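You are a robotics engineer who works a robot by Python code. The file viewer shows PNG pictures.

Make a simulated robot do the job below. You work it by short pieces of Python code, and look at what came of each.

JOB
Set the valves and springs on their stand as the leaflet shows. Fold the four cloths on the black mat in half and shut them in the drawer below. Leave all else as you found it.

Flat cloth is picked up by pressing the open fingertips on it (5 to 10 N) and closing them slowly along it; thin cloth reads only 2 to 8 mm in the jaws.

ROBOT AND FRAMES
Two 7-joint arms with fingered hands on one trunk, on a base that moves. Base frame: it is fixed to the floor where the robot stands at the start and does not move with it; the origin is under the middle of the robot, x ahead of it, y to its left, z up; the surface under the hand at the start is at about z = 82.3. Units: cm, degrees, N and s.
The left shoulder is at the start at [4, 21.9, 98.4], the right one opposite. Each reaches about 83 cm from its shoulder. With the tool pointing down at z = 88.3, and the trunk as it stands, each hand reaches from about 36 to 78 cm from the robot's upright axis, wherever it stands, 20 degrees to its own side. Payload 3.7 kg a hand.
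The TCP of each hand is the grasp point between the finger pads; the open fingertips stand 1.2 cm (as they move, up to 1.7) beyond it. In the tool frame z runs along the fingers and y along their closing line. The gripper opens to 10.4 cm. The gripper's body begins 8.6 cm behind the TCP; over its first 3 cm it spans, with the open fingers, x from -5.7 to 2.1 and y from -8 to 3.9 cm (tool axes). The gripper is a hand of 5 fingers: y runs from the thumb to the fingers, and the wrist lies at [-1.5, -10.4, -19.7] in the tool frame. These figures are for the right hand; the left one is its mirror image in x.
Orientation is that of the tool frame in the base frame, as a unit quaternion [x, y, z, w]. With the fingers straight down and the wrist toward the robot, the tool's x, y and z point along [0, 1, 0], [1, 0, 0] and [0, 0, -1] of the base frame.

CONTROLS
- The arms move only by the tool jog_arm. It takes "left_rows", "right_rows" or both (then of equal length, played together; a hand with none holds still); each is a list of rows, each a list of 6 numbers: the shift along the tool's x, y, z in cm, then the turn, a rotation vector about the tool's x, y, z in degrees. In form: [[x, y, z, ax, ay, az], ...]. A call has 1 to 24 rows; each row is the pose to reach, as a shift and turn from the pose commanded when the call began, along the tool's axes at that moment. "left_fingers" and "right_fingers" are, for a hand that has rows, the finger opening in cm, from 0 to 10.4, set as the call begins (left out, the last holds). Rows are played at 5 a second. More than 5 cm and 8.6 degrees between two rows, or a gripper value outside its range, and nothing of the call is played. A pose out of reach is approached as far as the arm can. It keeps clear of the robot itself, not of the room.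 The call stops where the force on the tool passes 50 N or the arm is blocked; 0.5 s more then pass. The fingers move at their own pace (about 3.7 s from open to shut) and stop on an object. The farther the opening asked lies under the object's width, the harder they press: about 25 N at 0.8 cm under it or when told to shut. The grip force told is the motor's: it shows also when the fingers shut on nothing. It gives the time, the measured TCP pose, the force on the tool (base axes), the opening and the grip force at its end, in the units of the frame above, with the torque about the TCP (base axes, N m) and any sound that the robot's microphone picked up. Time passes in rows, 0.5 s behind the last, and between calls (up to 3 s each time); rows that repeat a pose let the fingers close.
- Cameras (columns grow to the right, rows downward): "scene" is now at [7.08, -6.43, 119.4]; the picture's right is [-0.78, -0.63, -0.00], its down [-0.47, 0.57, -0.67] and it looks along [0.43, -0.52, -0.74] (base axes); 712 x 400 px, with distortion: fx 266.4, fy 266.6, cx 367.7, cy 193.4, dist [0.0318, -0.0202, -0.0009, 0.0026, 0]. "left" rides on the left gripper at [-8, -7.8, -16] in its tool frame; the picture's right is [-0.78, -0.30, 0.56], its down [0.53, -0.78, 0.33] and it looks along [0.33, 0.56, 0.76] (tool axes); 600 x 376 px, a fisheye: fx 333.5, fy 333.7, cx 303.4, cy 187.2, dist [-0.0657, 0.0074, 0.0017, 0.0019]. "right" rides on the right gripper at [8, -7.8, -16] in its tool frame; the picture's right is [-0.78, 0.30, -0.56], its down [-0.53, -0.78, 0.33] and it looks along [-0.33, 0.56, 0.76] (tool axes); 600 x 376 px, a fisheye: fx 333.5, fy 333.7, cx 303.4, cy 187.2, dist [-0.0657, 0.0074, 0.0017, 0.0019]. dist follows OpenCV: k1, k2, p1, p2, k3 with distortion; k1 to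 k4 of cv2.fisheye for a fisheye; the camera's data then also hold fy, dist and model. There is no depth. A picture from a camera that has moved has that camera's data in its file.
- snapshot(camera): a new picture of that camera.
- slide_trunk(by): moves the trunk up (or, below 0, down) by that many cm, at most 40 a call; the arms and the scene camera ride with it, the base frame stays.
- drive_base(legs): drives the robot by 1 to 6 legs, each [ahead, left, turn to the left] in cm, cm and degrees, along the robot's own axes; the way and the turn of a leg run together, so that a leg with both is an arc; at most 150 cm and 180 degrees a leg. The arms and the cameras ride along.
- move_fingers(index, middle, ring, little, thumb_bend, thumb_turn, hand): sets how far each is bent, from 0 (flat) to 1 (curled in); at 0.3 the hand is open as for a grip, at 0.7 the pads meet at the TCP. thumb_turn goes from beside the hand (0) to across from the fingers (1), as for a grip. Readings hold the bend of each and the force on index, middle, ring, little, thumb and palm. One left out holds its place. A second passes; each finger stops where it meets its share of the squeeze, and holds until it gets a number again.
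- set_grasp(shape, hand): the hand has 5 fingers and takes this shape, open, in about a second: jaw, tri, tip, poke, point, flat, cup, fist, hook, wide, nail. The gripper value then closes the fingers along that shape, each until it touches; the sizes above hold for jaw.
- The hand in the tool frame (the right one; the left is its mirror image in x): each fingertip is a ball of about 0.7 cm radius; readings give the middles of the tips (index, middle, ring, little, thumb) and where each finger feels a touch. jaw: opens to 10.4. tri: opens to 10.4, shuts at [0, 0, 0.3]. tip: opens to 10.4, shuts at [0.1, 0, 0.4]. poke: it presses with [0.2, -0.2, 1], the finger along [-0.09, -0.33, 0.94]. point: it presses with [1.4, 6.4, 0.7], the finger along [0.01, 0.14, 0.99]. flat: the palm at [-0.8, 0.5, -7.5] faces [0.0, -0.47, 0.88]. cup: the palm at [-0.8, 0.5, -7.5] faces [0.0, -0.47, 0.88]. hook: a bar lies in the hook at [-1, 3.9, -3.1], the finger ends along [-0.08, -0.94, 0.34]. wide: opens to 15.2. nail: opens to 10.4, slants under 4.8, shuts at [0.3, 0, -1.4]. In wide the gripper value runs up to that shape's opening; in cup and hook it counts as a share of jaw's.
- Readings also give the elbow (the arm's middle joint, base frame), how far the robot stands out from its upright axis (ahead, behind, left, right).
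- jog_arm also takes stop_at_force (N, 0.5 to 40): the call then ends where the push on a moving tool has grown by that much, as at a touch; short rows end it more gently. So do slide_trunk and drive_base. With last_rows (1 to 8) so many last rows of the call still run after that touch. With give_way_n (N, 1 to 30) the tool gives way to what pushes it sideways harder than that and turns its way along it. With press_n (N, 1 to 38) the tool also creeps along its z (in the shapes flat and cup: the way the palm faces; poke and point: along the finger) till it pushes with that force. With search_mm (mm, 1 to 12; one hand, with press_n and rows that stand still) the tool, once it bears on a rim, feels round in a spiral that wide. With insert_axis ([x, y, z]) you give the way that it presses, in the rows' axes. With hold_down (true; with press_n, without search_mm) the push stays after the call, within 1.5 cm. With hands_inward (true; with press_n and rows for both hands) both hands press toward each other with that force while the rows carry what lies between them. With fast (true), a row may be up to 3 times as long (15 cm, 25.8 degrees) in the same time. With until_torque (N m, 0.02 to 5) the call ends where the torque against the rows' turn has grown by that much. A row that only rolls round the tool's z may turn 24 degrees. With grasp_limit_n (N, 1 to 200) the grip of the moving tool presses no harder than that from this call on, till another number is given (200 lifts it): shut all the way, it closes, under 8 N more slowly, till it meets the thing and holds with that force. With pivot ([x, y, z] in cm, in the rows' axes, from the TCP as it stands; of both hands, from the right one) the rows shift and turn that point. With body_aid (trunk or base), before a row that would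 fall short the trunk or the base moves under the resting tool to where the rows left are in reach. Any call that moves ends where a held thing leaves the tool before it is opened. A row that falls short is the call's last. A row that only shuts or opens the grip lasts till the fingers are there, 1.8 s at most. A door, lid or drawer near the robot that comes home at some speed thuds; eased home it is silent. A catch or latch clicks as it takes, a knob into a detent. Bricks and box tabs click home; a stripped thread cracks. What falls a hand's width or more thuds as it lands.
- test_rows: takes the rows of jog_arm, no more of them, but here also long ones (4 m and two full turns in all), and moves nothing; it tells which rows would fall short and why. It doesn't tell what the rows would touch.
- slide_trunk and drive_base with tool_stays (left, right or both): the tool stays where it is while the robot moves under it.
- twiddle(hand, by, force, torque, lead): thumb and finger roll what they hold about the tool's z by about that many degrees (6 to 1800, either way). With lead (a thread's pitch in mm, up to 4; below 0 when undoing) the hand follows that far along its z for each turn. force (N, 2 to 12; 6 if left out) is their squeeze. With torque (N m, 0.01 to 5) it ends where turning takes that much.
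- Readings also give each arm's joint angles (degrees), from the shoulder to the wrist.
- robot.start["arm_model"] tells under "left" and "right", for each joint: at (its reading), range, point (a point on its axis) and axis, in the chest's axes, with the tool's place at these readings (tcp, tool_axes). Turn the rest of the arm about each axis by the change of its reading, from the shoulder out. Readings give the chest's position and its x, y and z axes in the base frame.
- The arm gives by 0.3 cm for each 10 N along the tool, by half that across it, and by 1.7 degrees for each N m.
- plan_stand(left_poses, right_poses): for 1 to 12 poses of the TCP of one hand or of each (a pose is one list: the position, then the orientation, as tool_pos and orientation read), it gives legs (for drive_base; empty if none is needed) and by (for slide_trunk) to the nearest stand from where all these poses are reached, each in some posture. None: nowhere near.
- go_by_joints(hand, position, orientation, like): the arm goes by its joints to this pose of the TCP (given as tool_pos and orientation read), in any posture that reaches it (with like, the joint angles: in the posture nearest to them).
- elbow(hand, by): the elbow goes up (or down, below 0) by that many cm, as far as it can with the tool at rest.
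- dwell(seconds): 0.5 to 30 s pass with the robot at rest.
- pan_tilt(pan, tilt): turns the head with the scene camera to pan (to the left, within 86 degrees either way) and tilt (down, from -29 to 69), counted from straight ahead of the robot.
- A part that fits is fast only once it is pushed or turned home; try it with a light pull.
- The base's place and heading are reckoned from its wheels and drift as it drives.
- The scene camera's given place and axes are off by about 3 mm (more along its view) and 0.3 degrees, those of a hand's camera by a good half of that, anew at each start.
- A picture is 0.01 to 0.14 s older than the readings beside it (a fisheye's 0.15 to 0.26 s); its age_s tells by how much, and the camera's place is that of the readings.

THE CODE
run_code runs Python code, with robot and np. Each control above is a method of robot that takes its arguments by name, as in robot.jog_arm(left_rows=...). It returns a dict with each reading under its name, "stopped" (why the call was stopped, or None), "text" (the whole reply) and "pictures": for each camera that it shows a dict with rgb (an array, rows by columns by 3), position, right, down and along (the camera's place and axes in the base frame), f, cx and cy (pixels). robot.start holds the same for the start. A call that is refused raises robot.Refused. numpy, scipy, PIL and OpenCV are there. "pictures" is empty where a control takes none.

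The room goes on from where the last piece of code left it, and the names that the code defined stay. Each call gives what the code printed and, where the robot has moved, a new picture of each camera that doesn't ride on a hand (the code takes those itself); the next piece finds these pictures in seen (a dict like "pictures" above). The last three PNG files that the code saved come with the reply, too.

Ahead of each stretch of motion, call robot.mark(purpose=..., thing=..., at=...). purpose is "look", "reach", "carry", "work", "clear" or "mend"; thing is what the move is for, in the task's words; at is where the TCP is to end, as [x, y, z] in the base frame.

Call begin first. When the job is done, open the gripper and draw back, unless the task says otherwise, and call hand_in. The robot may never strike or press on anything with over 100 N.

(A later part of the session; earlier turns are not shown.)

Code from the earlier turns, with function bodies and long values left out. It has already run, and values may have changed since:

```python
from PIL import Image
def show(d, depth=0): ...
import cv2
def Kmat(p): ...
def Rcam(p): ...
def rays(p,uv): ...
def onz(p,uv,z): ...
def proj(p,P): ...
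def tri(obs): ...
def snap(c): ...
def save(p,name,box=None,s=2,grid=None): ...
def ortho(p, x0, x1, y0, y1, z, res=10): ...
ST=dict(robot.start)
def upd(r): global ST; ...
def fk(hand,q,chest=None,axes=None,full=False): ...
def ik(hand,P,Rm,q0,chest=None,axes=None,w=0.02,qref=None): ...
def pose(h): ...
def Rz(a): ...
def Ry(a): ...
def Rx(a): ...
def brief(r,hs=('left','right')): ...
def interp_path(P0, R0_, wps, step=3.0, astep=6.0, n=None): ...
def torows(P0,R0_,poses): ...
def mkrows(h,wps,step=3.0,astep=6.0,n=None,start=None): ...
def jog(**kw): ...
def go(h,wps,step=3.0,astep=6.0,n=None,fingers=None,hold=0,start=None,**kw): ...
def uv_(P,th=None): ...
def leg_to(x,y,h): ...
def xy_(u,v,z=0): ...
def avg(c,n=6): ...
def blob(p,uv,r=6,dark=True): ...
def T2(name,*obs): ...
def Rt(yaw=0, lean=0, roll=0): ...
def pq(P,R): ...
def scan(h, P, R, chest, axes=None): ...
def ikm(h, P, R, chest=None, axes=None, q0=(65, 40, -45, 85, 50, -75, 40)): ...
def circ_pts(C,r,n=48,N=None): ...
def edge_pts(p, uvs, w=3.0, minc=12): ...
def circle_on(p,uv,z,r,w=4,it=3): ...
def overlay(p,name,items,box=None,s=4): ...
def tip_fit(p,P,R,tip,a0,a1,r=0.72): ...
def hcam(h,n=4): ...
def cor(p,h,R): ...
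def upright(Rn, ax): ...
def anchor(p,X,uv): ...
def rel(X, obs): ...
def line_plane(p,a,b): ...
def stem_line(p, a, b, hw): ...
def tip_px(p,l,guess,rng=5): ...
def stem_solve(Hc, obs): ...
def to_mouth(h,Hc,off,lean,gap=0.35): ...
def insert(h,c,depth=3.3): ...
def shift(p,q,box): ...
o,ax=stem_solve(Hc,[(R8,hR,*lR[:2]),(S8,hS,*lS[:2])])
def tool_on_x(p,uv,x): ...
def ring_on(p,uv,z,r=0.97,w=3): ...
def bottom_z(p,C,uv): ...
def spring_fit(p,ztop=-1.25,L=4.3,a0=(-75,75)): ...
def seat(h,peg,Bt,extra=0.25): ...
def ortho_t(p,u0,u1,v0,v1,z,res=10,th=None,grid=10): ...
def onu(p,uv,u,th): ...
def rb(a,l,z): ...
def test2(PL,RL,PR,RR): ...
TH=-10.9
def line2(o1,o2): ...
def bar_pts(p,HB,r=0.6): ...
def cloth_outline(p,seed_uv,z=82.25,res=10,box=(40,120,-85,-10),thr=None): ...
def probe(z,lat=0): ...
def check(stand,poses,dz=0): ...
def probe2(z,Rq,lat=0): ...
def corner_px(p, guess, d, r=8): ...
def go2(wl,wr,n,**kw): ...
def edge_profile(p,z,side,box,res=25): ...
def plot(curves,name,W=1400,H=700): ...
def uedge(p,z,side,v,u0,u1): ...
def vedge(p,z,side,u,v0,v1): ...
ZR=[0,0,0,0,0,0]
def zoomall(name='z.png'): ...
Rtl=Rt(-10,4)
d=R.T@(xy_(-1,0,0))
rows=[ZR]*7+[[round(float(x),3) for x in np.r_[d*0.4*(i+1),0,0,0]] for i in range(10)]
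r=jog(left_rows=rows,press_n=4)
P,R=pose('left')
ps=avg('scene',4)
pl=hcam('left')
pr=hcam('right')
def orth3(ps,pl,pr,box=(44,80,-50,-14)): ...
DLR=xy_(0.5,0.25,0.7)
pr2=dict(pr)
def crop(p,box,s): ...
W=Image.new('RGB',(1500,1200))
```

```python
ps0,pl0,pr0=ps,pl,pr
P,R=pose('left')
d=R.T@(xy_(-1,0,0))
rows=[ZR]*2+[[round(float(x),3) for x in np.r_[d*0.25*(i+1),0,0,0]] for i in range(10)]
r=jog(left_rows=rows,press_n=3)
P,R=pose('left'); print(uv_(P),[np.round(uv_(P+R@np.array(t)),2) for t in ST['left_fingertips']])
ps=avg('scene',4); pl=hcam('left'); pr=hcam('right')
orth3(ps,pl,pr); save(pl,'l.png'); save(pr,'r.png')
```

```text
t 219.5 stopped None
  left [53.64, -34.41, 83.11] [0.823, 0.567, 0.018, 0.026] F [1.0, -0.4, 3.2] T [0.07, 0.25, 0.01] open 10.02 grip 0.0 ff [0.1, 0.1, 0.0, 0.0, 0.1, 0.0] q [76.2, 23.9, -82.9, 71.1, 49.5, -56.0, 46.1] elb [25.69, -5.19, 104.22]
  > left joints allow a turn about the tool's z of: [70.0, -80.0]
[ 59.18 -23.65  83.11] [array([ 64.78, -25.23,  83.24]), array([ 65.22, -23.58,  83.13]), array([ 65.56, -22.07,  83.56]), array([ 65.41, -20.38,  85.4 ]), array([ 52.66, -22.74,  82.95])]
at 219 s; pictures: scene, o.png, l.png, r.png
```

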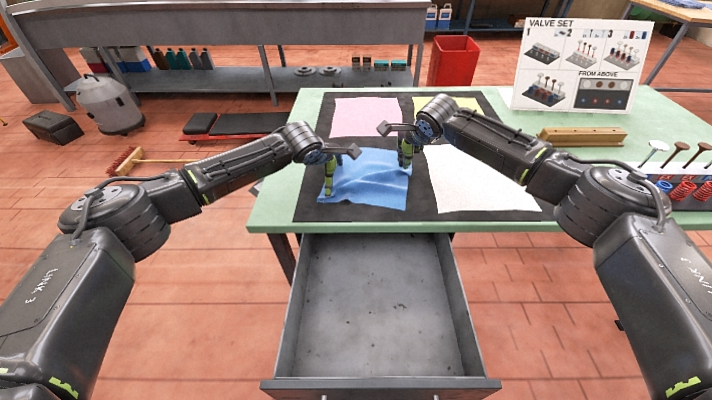

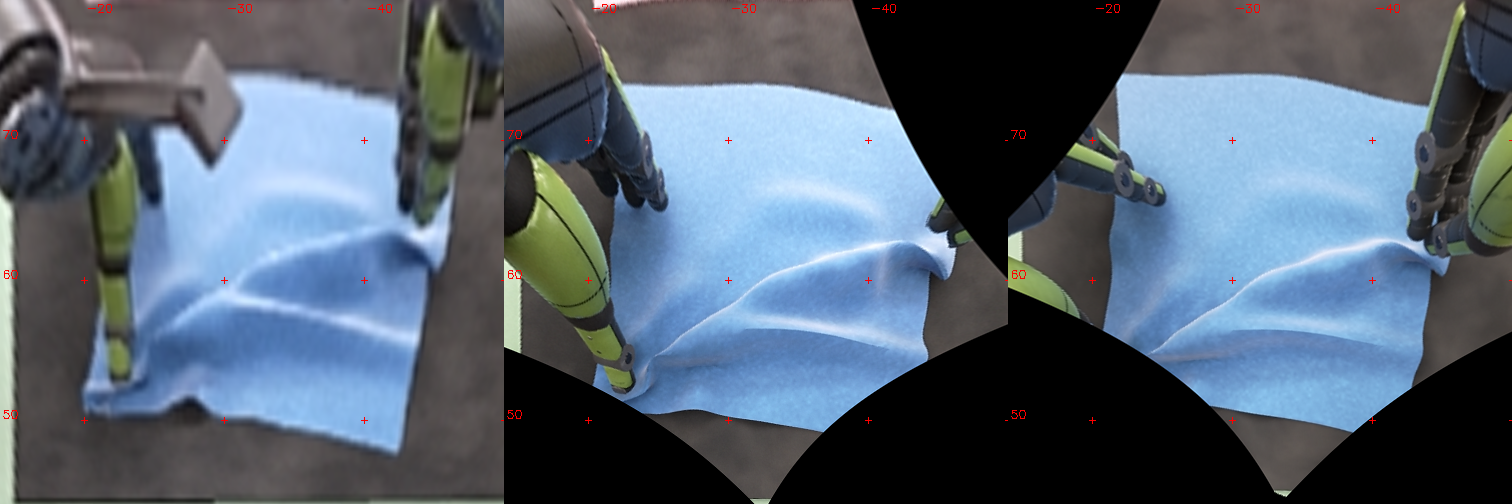

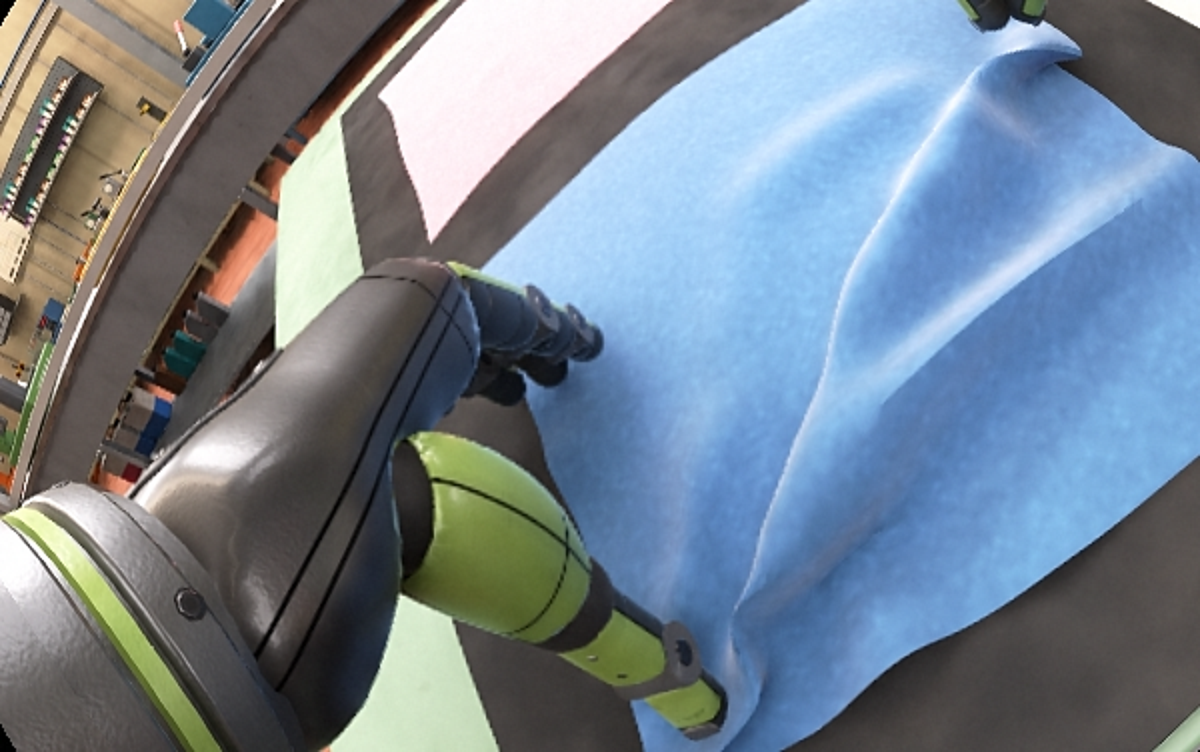

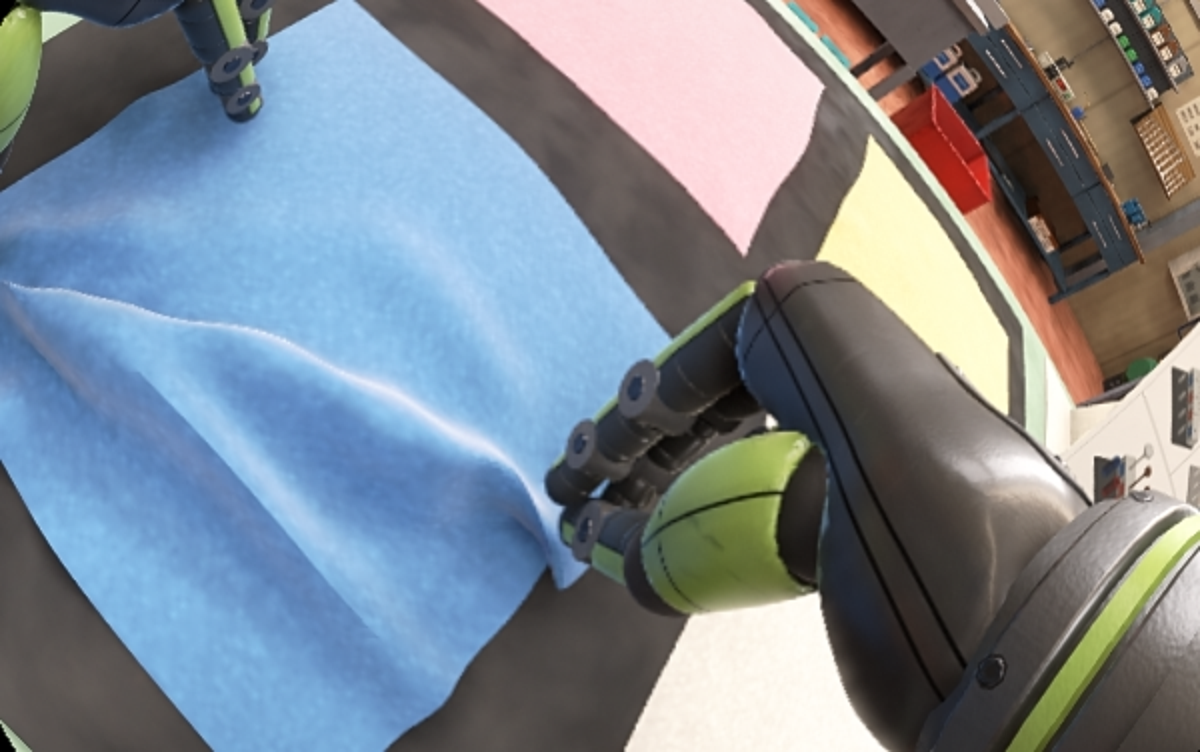

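```python
chest_now=np.array(ST['chest position']); bn=uv_(np.r_[ST['robot x, y, heading'][:2],0]); print(bn,uv_(chest_now))
def check2(stand,poses,dz=0,half=10.2,yw=8):
    ch=chest_now+xy_(stand[0]-bn[0],stand[1]-bn[1],dz)
    for (u,v,z,lean) in poses:
        s=''
        for h,sg in(('left',1),('right',-1)):
            q,e,m=ikm(h,xy_(u,v+sg*half,z),Rt(-sg*yw,lean),ch); pts=fk(h,q,ch,full=True)[2]
            s+=' %s e%.1f m%d elb%s'%(np.round(q),e,m,np.round(uv_(pts[3])))
        print((u,v,z,lean),s)
for dz in(0,-5):
  print(dz)
  check2((-19.5,-35),[(48,-32,80.5,30),(43,-32,82.3,30),(36,-35,97,15),(35,-35,94,0),(28,-35,87,0),(21,-35,80,0),(27,-35,77,0),(33,-35,68.5,0),(33,-35,68.5,-12),(33,-35,68.5,-20)],dz)
```

```text
[ -6.96 -32.97   0.  ] [ -6.51 -33.16 110.97]
0
(48, -32, 80.5, 30)  [ 45.  27. -52.  82.   2. -42.  52.] e0.0 m50 elb[ 6. -0. 91.] [ 49.  21. -59.  79.  -3. -46.  60.] e0.0 m43 elb[  8. -67.  92.]
(43, -32, 82.3, 30)  [ 38.  31. -48.  98.   1. -50.  51.] e0.0 m46 elb[ 3.  2. 90.] [ 42.  24. -55.  95.  -4. -55.  57.] e0.0 m47 elb[  6. -68.  90.]
(36, -35, 97, 15)  [ 88.  40. -83. 113.  43. -74.  69.] e0.0 m31 elb[ 10.   6. 110.] [ 88.  40. -83. 113.  43. -74.  69.] e0.0 m31 elb[ 10. -76. 110.]
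(35, -35, 94, 0)  [ 92.  37. -88. 103.  60. -75.  63.] e0.0 m40 elb[ 12.   4. 112.] [ 92.  37. -88. 103.  60. -74.  62.] e0.0 m40 elb[ 12. -74. 112.]
(28, -35, 87, 0)  [ 82.  41. -89. 119.  47. -77.  74.] e0.0 m24 elb[ 10.   6. 107.] [ 82.  41. -89. 119.  47. -77.  74.] e0.0 m24 elb[ 10. -76. 107.]
(21, -35, 80, 0)  [ 65.  43. -88. 130.  30. -83.  80.] e0.0 m14 elb[  7.   7. 100.] [ 64.  43. -87. 130.  29. -83.  80.] e0.0 m14 elb[  7. -77. 101.]
(27, -35, 77, 0)  [ 58.  40. -80. 115.  29. -76.  70.] e0.0 m28 elb[ 7.  6. 97.] [ 57.  40. -80. 115.  28. -76.  70.] e0.0 m28 elb[  7. -76.  98.]
(33, -35, 68.5, 0)  [ 42.  30. -66.  92.  21. -64.  54.] e0.0 m51 elb[ 5.  1. 90.] [ 42.  30. -66.  92.  21. -64.  54.] e0.0 m51 elb[  5. -71.  91.]
(33, -35, 68.5, -12)  [ 54.  28. -75.  84.  40. -67.  51.] e0.0 m48 elb[ 9. -0. 94.] [ 54.  28. -75.  84.  40. -67.  51.] e0.0 m48 elb[  9. -70.  94.]
(33, -35, 68.5, -20)  [ 60.  25. -79.  76.  51. -69.  46.] e0.0 m46 elb[11. -2. 96.] [ 59.  24. -79.  76.  51. -68.  46.] e0.0 m46 elb[ 11. -68.  96.]
-5
(48, -32, 80.5, 30)  [ 49.  29. -53.  88.   8. -48.  50.] e0.0 m52 elb[ 7.  1. 88.] [ 53.  23. -59.  85.   3. -52.  57.] e0.0 m45 elb[  9. -67.  89.]
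(43, -32, 82.3, 30)  [ 45.  34. -51. 102.   7. -56.  51.] e0.0 m42 elb[ 5.  3. 88.] [ 49.  26. -57.  99.   2. -61.  56.] e0.0 m44 elb[  8. -69.  88.]
(36, -35, 97, 15)  [ 97.  40. -85. 111.  52. -75.  68.] e0.0 m32 elb[ 10.   6. 109.] [ 97.  40. -85. 111.  51. -74.  68.] e0.0 m32 elb[ 10. -76. 109.]
(35, -35, 94, 0)  [100.  36. -89. 102.  68. -76.  61.] e0.0 m39 elb[ 11.   4. 111.] [100.  36. -89. 102.  68. -76.  61.] e0.0 m39 elb[ 11. -74. 111.]
(28, -35, 87, 0)  [ 93.  41. -91. 120.  56. -78.  74.] e0.0 m24 elb[ 10.   6. 107.] [ 92.  42. -91. 120.  56. -78.  74.] e0.0 m24 elb[ 10. -76. 107.]
(21, -35, 80, 0)  [ 80.  44. -93. 133.  40. -83.  85.] e0.0 m11 elb[  9.   7. 101.] [ 79.  44. -93. 133.  40. -83.  85.] e0.0 m11 elb[  9. -77. 101.]
(27, -35, 77, 0)  [ 70.  41. -86. 119.  37. -77.  74.] e0.0 m24 elb[ 9.  6. 98.] [ 70.  41. -86. 119.  37. -77.  74.] e0.0 m24 elb[  9. -76.  98.]
(33, -35, 68.5, 0)  [ 52.  33. -72.  99.  28. -68.  59.] e0.0 m45 elb[ 7.  3. 89.] [ 52.  33. -72.  99.  27. -68.  59.] e0.0 m45 elb[  7. -73.  89.]
(33, -35, 68.5, -12)  [ 63.  30. -80.  90.  46. -70.  55.] e0.0 m45 elb[10.  1. 93.] [ 62.  30. -80.  89.  46. -70.  54.] e0.0 m45 elb[ 10. -71.  93.]
(33, -35, 68.5, -20)  [ 67.  27. -84.  82.  58. -72.  49.] e0.0 m43 elb[12. -0. 95.] [ 67.  27. -84.  82.  58. -71.  49.] e0.0 m43 elb[ 12. -70.  95.]
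at 219 s; pictures: none, as the robot has not moved
```

```python
robot.mark(purpose='reach',thing='blue cloth',at=[float(x) for x in xy_(48,-22,88)])
r=upd(robot.set_grasp(shape='jaw',hand='right')); brief(r,['right'])
PL,RL_=pose('left'); PR,RR_=pose('right')
r=go2([(PL+[0,0,1.6],RL_),(xy_(60.5,-22.0,88.3),Rt(-8,30))],[(PR+[0,0,0.8],RR_),(xy_(58.5,-41.3,89.0),Rt(8,30))],[2,5])
r=upd(robot.drive_base(legs=[[-12.5,0,0]])); brief(r)
print(uv_(np.r_[ST['robot x, y, heading'][:2],0]),ST['robot x, y, heading'],uv_(pose('left')[0]),uv_(pose('right')[0]))
ps=avg('scene',4); pl=hcam('left'); pr=hcam('right')
orth3(ps,pl,pr,(40,78,-50,-14)); save(pl,'l.png'); save(pr,'r.png')
```

```text
t 220.4 stopped None
  right [52.46, -54.0, 86.56] [0.712, 0.702, 0.004, 0.002] F [0.1, -0.1, -0.3] T [0.03, -0.01, 0.02] open 10.08 grip 0.0 ff [0.0, 0.0, 0.0, 0.0, 0.1, 0.0] q [80.3, 19.1, -80.0, 59.4, 58.4, -58.8, 35.0] elb [14.9, -67.58, 106.2]
t 222.4 stopped None
  left [55.23, -33.0, 88.23] [0.786, 0.559, 0.151, 0.215] F [0.2, 0.0, -0.3] T [-0.01, -0.01, 0.0] open 9.84 grip 0.1 ff [0.0, 0.0, 0.1, 0.0, 0.0, 0.1] q [68.0, 33.8, -77.9, 89.4, 11.3, -49.3, 70.5] elb [23.3, 0.41, 101.19]
  right [49.62, -51.61, 88.95] [0.702, 0.665, 0.176, 0.187] F [-0.4, -0.6, -1.0] T [0.06, -0.15, 0.08] open 10.29 grip 0.0 ff [0.0, 0.0, 0.1, 0.1, 0.0, 0.0] q [70.2, 31.3, -80.8, 93.3, 11.1, -56.1, 73.7] elb [10.09, -73.1, 101.8]
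  > left joints allow a turn about the tool's z of: [40.0, -140.0]
  > right joints allow a turn about the tool's z of: [150.0, -50.0]
t 224.3 stopped None
  left [42.96, -30.53, 88.18] [0.786, 0.56, 0.152, 0.214] F [0.2, 0.4, -0.2] T [-0.02, 0.0, -0.04] open 9.84 grip 0.2 ff [0.0, 0.1, 0.0, 0.1, 0.0, 0.1] q [68.0, 33.7, -78.0, 89.2, 11.4, -49.2, 70.4] elb [11.01, 2.8, 101.21]
  right [37.38, -49.18, 89.01] [0.7, 0.665, 0.177, 0.189] F [-0.7, -0.6, -1.0] T [0.07, -0.18, 0.06] open 10.29 grip 0.0 ff [0.0, 0.0, 0.0, 0.0, 0.0, 0.1] q [70.1, 31.4, -80.7, 93.4, 10.7, -56.0, 73.8] elb [-2.2, -70.7, 101.81]
[-19.34 -33.38   0.  ] [-25.3, -29.12, -11.0] [ 47.96 -21.86  88.18] [ 46.01 -41.22  89.01]
at 224 s; pictures: scene, o.png, l.png, r.png
```

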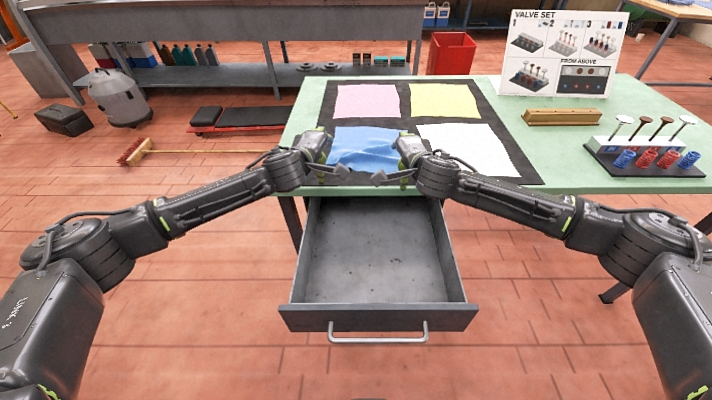

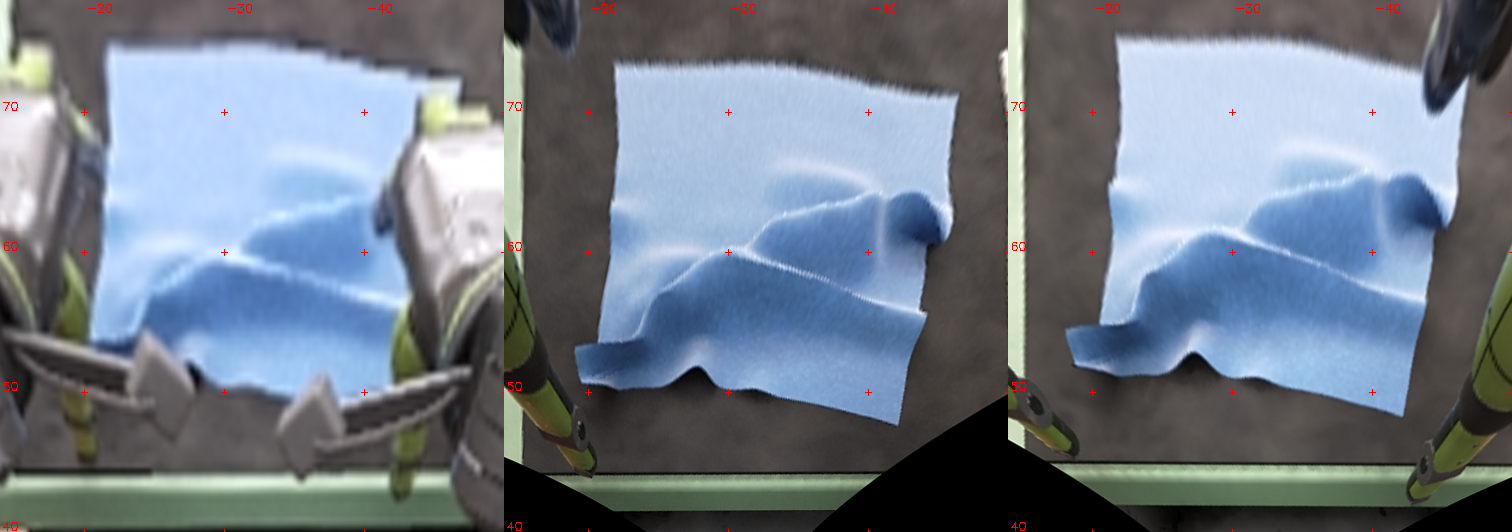

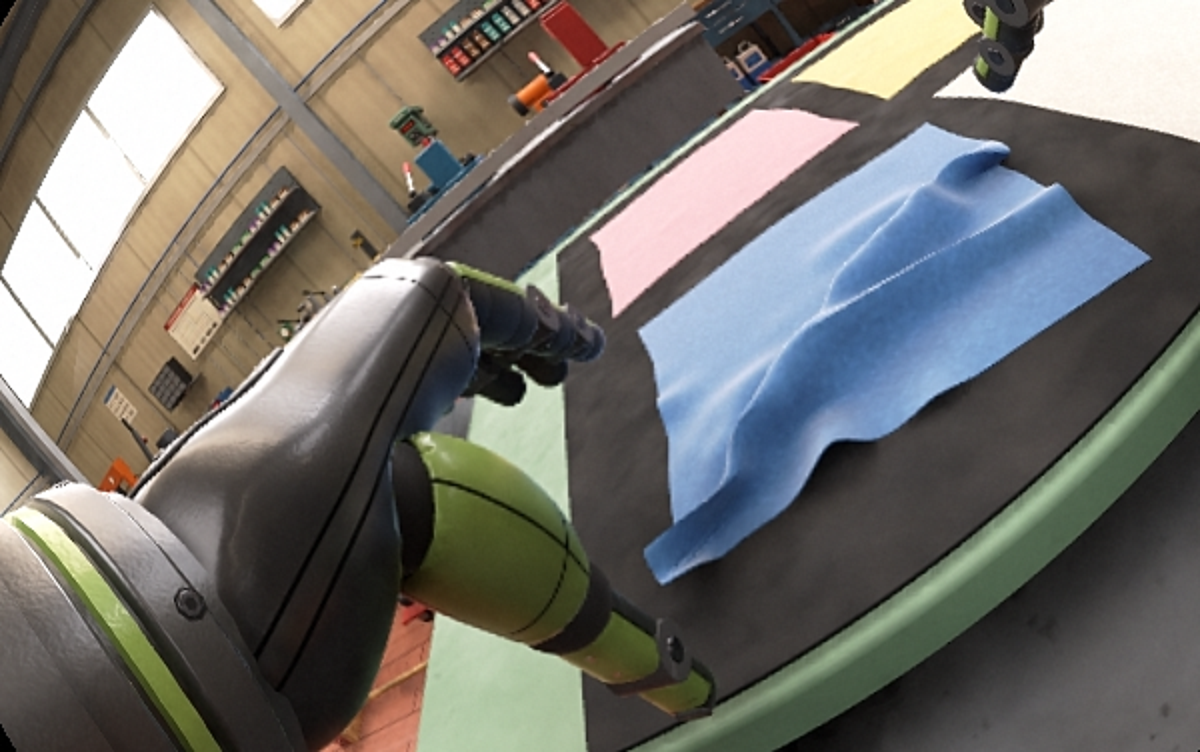

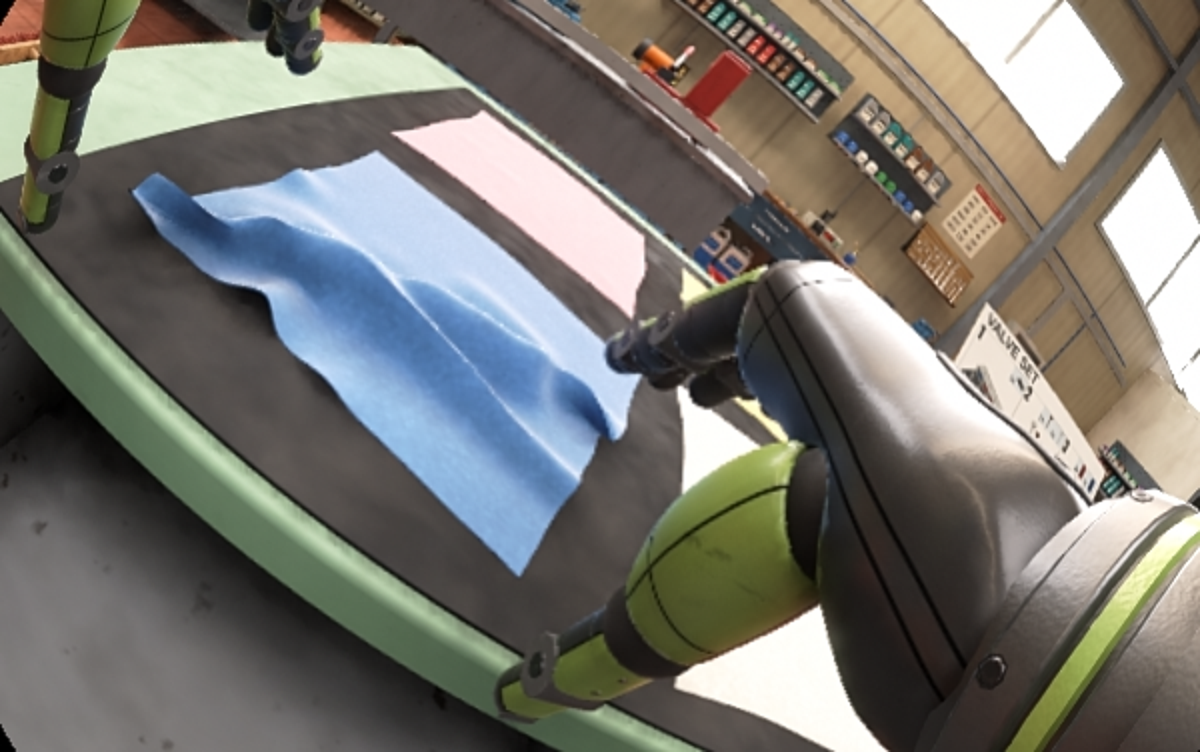

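```python
pl=hcam('left',8); pr=hcam('right',8); ps=avg('scene',8)
pr2=dict(pr); pr2['position']=pr['position']-DLR
for nm,a,b in [('nl',(330.7,292),(65.7,95.5)),('crest',(321.5,276),(78,86)),('nr',(575.5,128.7),(259.5,287.5)),('fl',(319,165.5),(189.5,75)),('tunnel',(417,220),(132,145)),('rcrest',(528,92),(290.5,240))]:
    X,e=tri([(pl,np.array(a,float)),(pr2,np.array(b,float))]); print(nm,np.round(uv_(X),2),e)
import matplotlib; matplotlib.use('Agg'); import matplotlib.pyplot as plt
fig,ax=plt.subplots(3,1,figsize=(12,10))
def prof(p,z,vs,us):
    U,V=np.meshgrid(us,vs,indexing='ij'); P=np.c_[U.ravel(),V.ravel(),np.full(U.size,z)]@Rz(TH).T
    q=proj(p,P).astype(np.float32)
    im=cv2.remap(p['rgb'].astype(np.float32),q[:,0].reshape(U.shape),q[:,1].reshape(U.shape),cv2.INTER_CUBIC)
    return im.mean(1)
us=np.arange(39,47,0.05)
for a,(p,z,nm) in zip(ax,[(pl,81.75,'L'),(pr,82.4,'R'),(ps,81.75,'S')]):
    for v0 in(-24,-31,-38):
        a.plot(us,prof(p,z,np.arange(v0-1,v0+1,0.1),us)[:,1],label=nm+str(v0))
    a.legend(); a.grid(); a.set_xticks(np.arange(39,47.1,0.5)); print(nm,uv_(p['position']))
plt.savefig('p.png')
W=Image.new('RGB',(1500,700)); W.paste(crop(pr,(50,60,200,200),5),(0,0)); W.paste(crop(pl,(300,180,450,320),5),(750,0)); W.save('z.png')
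```

```text
nl [ 50.24 -19.84  82.83] [array([-0.8, -2.5]), array([-1.8,  1.4])]
crest [ 52.14 -19.5   83.13] [array([-0.8, -2.3]), array([-1.7,  1.3])]
nr [ 48.11 -42.54  81.79] [array([-0.5, -1. ]), array([-0.8,  0.8])]
fl [ 76.89 -21.48  81.12] [array([-1.2, -2.3]), array([-1.9,  1.7])]
tunnel [ 50.73 -28.    83.28] [array([-0.8, -1.9]), array([-1.4,  1.3])]
rcrest [ 55.43 -43.98  82.37] [array([-0.6, -1.1]), array([-0.9,  0.9])]
Traceback (most recent call last):
  File "code110", line 5, in <module>
    import matplotlib; matplotlib.use('Agg'); import matplotlib.pyplot as plt
    ^^^^^^^^^^^^^^^^^
ModuleNotFoundError: No module named 'matplotlib'
at 224 s; pictures: none, as the robot has not moved
```

```python
def prof(p,z,vs,us):
    U,V=np.meshgrid(us,vs,indexing='ij'); P=np.c_[U.ravel(),V.ravel(),np.full(U.size,z)]@Rz(TH).T
    q=proj(p,P).astype(np.float32)
    im=cv2.remap(p['rgb'].astype(np.float32),q[:,0].reshape(U.shape),q[:,1].reshape(U.shape),cv2.INTER_CUBIC)
    return im.mean(1)
def plotprof(items,name='p.png',u0=39,u1=47):
    us=np.arange(u0,u1,0.02); H=300; img=np.full((H*len(items),1400,3),255,np.uint8)
    for i,(p,z,nm,vv) in enumerate(items):
        for u in np.arange(u0,u1,0.5):
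            x=int((u-u0)/(u1-u0)*1400); cv2.line(img,(x,i*H),(x,i*H+H-15),(220,220,220),1); cv2.putText(img,'%.1f'%u,(x,i*H+H-3),0,0.45,(0,0,0),1)
        for v0,col in zip(vv,[(255,0,0),(0,150,0),(0,0,255)]):
            g=prof(p,z,np.arange(v0-1,v0+1,0.1),us)[:,1]
            pts=np.c_[(us-u0)/(u1-u0)*1400,i*H+H-20-g].astype(np.int32); cv2.polylines(img,[pts],False,col,1)
        cv2.putText(img,nm+' cam '+str(np.round(uv_(p['position']),1))+' v '+str(vv),(5,i*H+18),0,0.55,(0,0,0),1)
    Image.fromarray(img).save(name)
plotprof([(pl,81.75,'L',(-24,-31,-38)),(pr,82.4,'R',(-24,-31,-38)),(ps,81.75,'S',(-24,-31,-48))])
W=Image.new('RGB',(1500,700)); W.paste(crop(pr,(50,60,200,200),5),(0,0)); W.paste(crop(pl,(300,180,450,320),5),(750,0)); W.save('z.png')
```

```text
at 224 s; pictures: p.png, z.png
```

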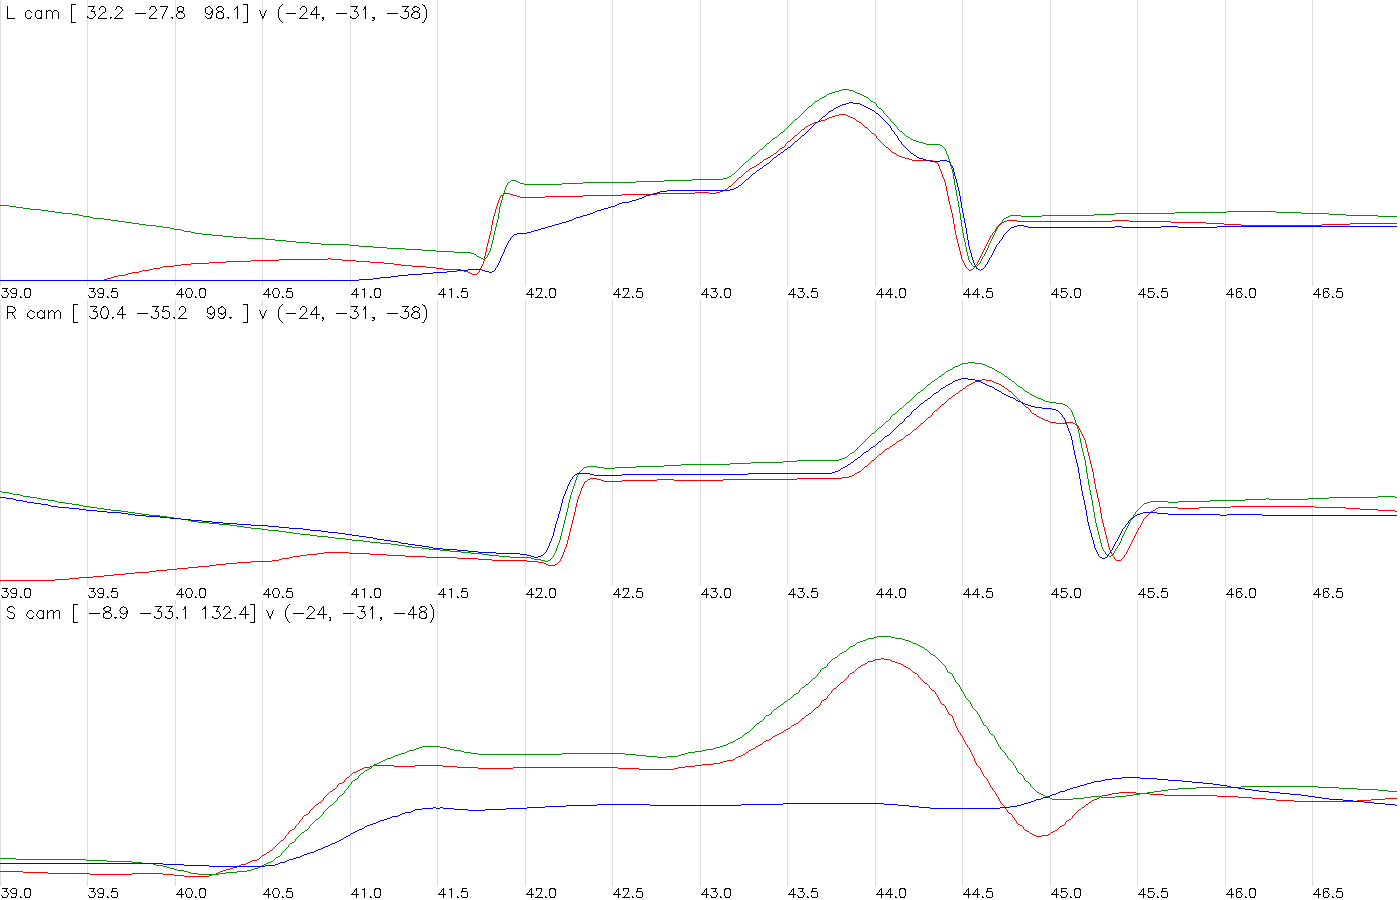

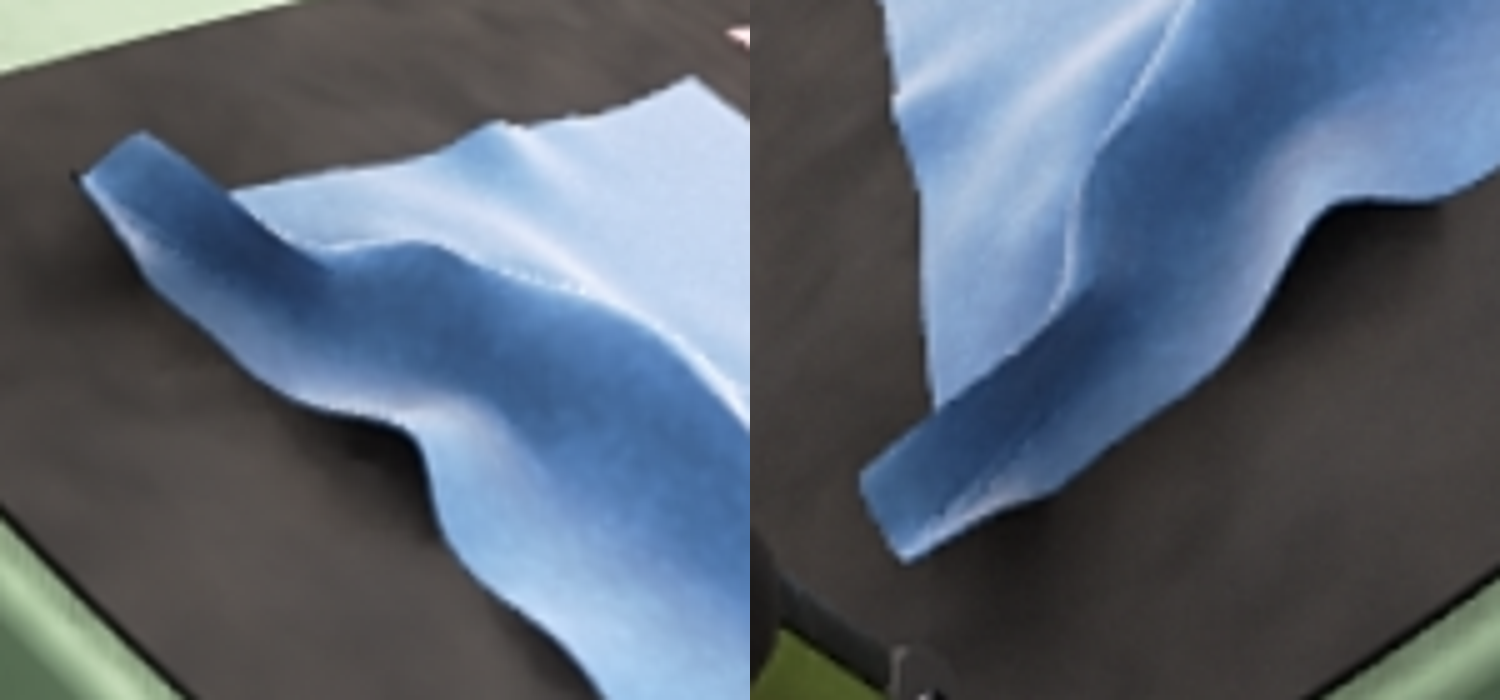

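```python
for h in('left','right'):
    r=upd(robot.set_grasp(shape='tri',hand=h))
print(ST['left_fingertips'],ST['right_fingertips'])
def tips(h):
    P,R=pose(h); T=np.array(ST[h+'_fingertips']); return np.round(uv_(P+R@((T[0]+T[1])/2)),2),np.round(uv_(P+R@T[4]),2)
RL30=Rt(-8,30); RR30=Rt(8,30)
def tcp_for(F,R,half): return xy_(*F)-R@np.array([0,half,0.36])
A=tcp_for((51.5,-24.4,83.6),RL30,5.85); print(uv_(A))
robot.mark(purpose='mend',thing='blue cloth',at=[float(x) for x in A+xy_(-3.6,0.8,-0.7)])
r=go('left',[(A+xy_(-0.4,0,5),RL30),(A,RL30)],n=[2,4])
print(tips('left'),ST['left_opening'])
save(snap('left'),'l.png'); save(snap('right'),'r.png')
```

```text
[[-0.86, 5.75, 0.42], [0.93, 5.84, 0.42], [2.43, -0.7, -5.5], [3.6, -0.86, -6.26], [0.0, -5.86, 0.07]] [[0.86, 5.75, 0.25], [-0.96, 5.95, 0.42], [-2.54, -0.74, -5.33], [-3.8, -1.01, -5.6], [-0.02, -5.99, 0.22]]
[ 46.3  -23.67  80.99]
t 228.4 stopped None
  left [41.06, -32.04, 80.93] [0.786, 0.561, 0.148, 0.21] F [0.2, 0.1, 0.0] T [0.0, 0.0, -0.02] open 9.57 grip 0.2 ff [0.0, 0.1, 0.0, 0.0, 0.1, 0.1] q [59.9, 30.2, -78.8, 86.0, 0.1, -47.6, 77.1] elb [9.79, 1.3, 97.11]
  > left joints allow a turn about the tool's z of: [140.0, -140.0]
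(array([ 51.57, -24.39,  83.45]), array([ 41.27, -22.92,  77.86])) 9.57
at 229 s; pictures: scene, l.png, r.png
```

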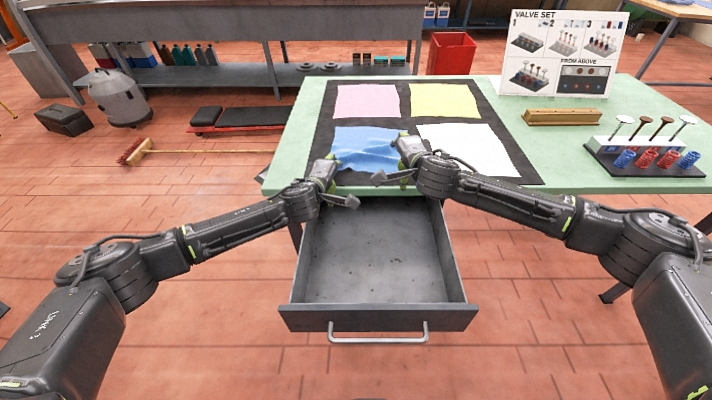

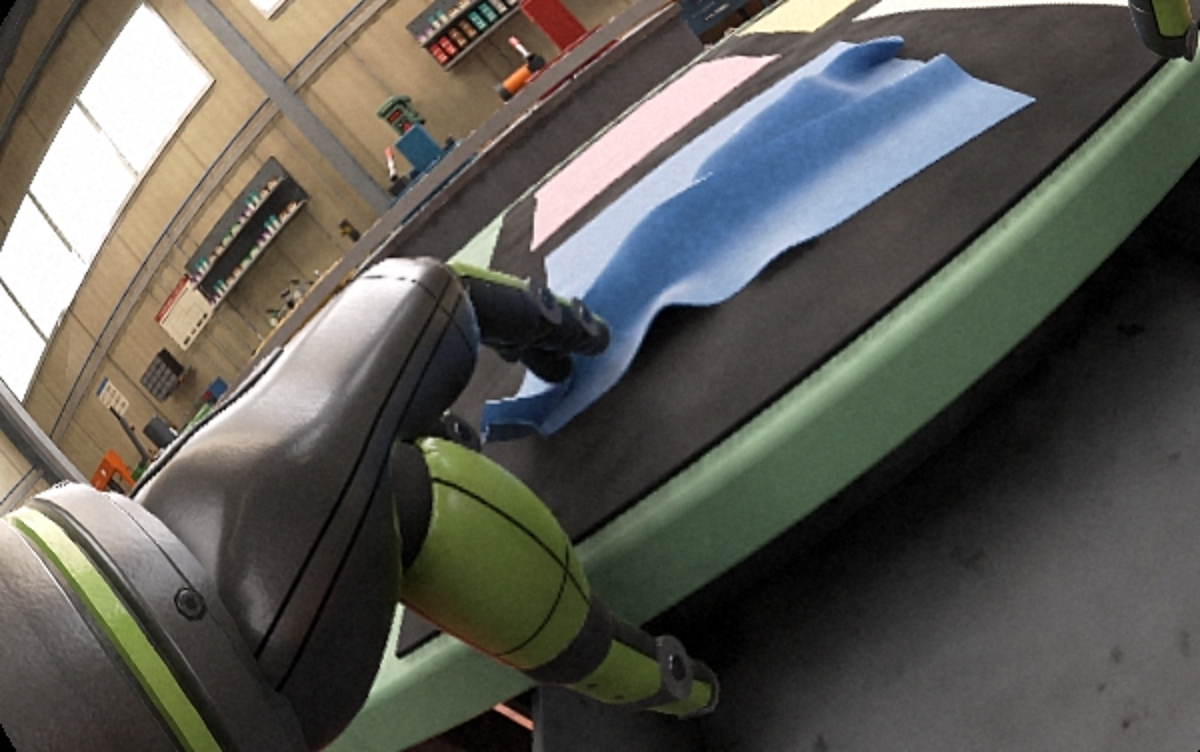

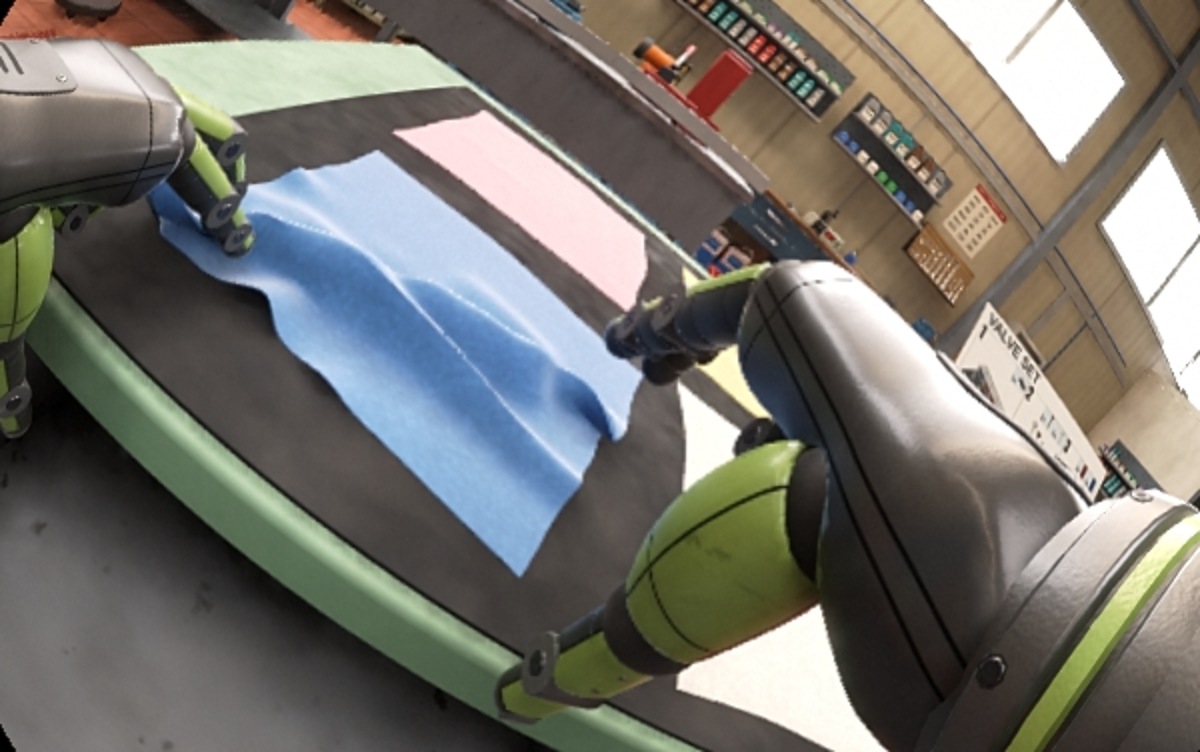

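```python
P,R=pose('left')
dn=[float(x) for x in np.round(R.T@np.array([0,0,-1.]),3)]; print(dn)
d=R.T@(xy_(-3.6,0.7,0))
rows=[ZR]*5+[[round(float(x),3) for x in np.r_[d*(i+1)/9,0,0,0]] for i in range(9)]
try:
    r=jog(left_rows=rows,press_n=3.5,insert_axis=dn)
except robot.Refused as e:
    print('refused',e); r=jog(left_rows=rows,press_n=2.2)
print(tips('left'),ST['left_opening'],ST['left_fingertips'])
pl=hcam('left'); pr=hcam('right')
save(pl,'l.png'); save(pr,'r.png')
```

```text
[0.003, -0.497, 0.868]
t 234.3 stopped None
  left [37.69, -30.67, 79.8] [0.786, 0.561, 0.15, 0.212] F [2.7, -1.1, 3.2] T [-0.03, -0.11, -0.04] open 9.78 grip 0.0 ff [1.1, 2.3, 0.0, 0.0, 0.0, 0.2] q [55.3, 34.2, -77.8, 94.1, -4.4, -51.0, 79.1] elb [8.11, 3.5, 95.81]
  > left_touch: [[-0.8, 5.58, 0.78], [0.86, 5.74, 0.78], -, -, -]
  > left joints allow a turn about the tool's z of: [340.0, -170.0]
(array([ 48.07, -23.76,  82.52]), array([ 37.72, -22.21,  76.7 ])) 9.78 [[-0.83, 5.93, 0.23], [0.78, 6.0, 0.41], [2.43, -0.7, -5.5], [3.6, -0.86, -6.26], [0.06, -6.01, 0.1]]
at 234 s; pictures: scene, l.png, r.png
```

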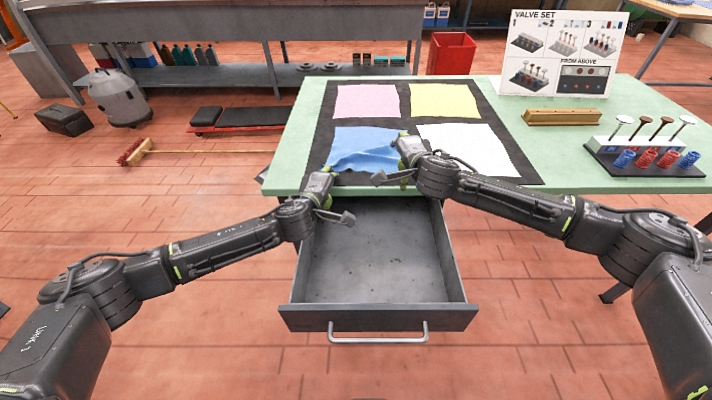

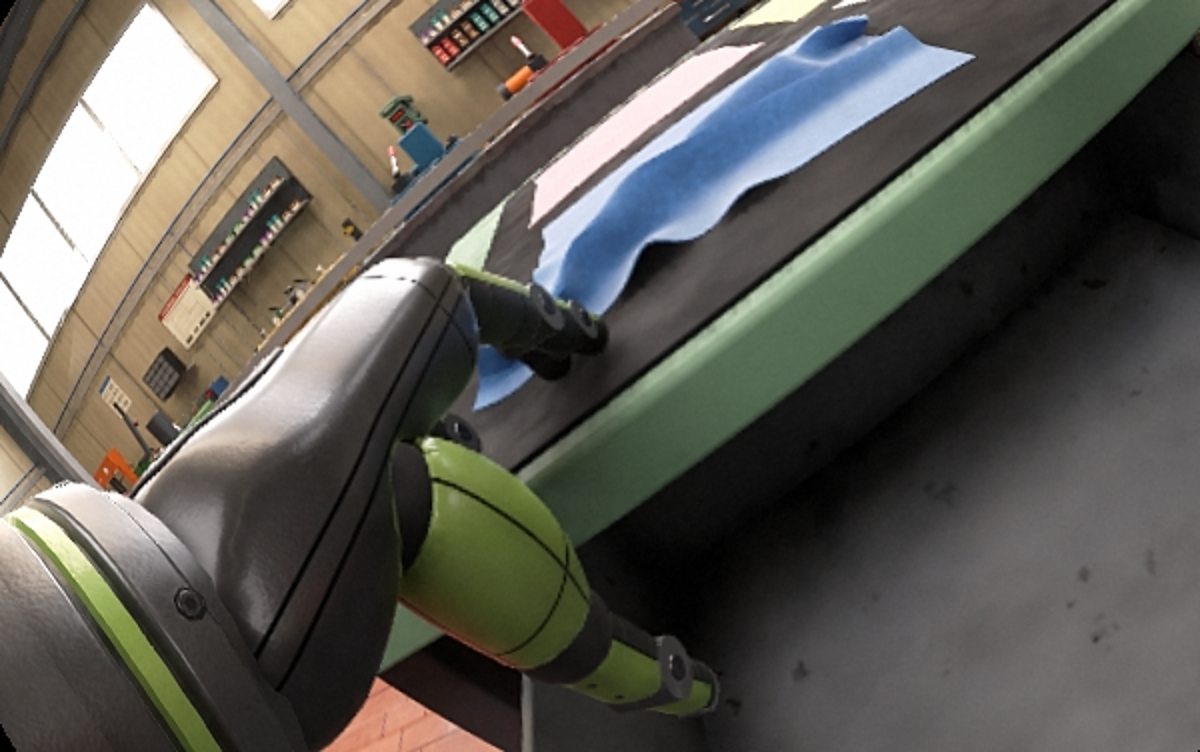

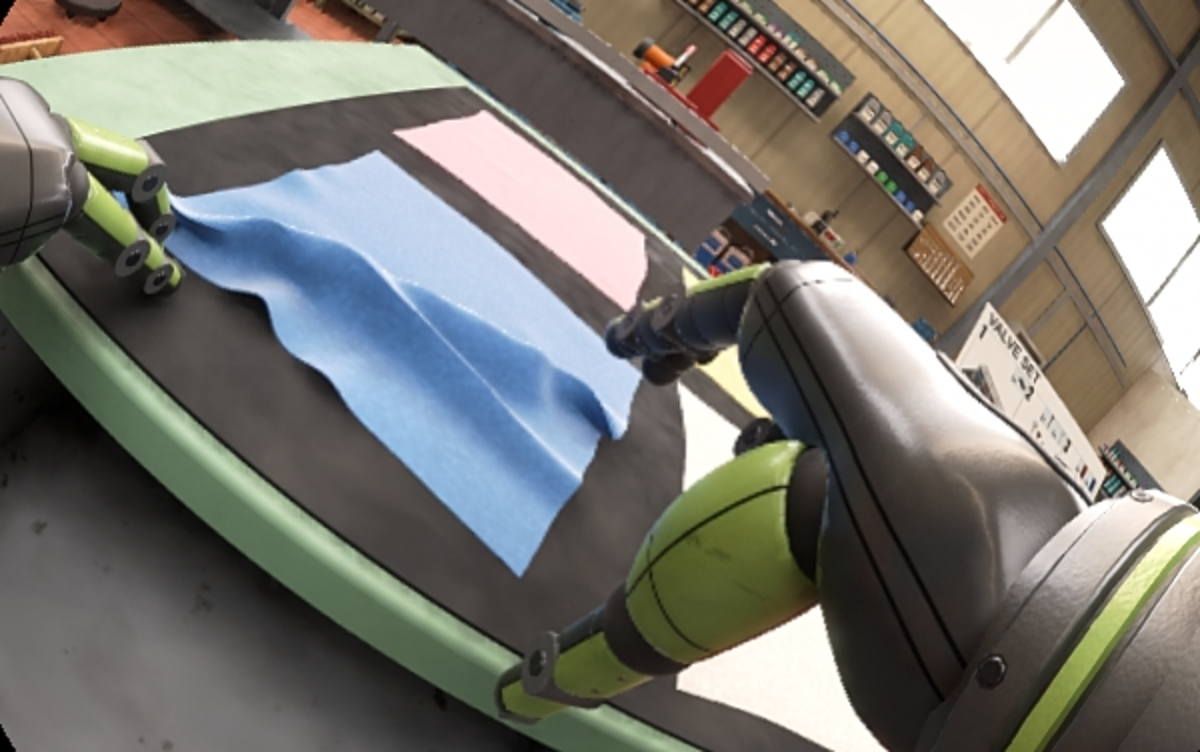

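```python
A=tcp_for((52.4,-40.3,84.2),RR30,5.85); print(uv_(A))
robot.mark(purpose='reach',thing='blue cloth',at=[float(x) for x in A])
PL,_=pose('left')
r=go2([(PL+[0,0,3],RL30),(xy_(46.3,-22.0,86.5),RL30)],[(A+xy_(-0.4,0,4),RR30),(A,RR30)],[2,4])
print(tips('left'),tips('right'))
ps=avg('scene',4); pl=hcam('left'); pr=hcam('right')
orth3(ps,pl,pr,(40,78,-50,-14)); save(pl,'l.png'); save(pr,'r.png')
```

```text
[ 47.2  -41.03  81.59]
t 236.2 stopped None
  left [41.24, -30.36, 86.26] [0.787, 0.561, 0.148, 0.21] F [0.4, 0.2, -0.5] T [-0.04, -0.03, -0.04] open 9.6 grip 0.1 ff [0.0, 0.0, 0.0, 0.0, 0.1, 0.1] q [64.5, 34.6, -76.9, 92.2, 8.5, -50.7, 71.4] elb [10.2, 3.3, 99.71]
  right [38.62, -49.16, 81.55] [0.7, 0.666, 0.177, 0.189] F [-0.9, -0.5, -1.0] T [0.04, -0.19, 0.06] open 10.23 grip 0.1 ff [0.1, 0.1, 0.1, 0.1, 0.0, 0.0] q [62.9, 27.6, -81.7, 83.7, 1.0, -48.6, 78.8] elb [-2.41, -68.81, 98.11]
  > left joints allow a turn about the tool's z of: [60.0, -160.0]
  > right joints allow a turn about the tool's z of: [130.0, -120.0]
(array([ 51.27, -22.67,  88.72]), array([ 41.13, -21.23,  83.19])) (array([ 52.49, -40.26,  84.18]), array([ 42.2 , -41.59,  78.46]))
at 237 s; pictures: scene, o.png, l.png, r.png
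```

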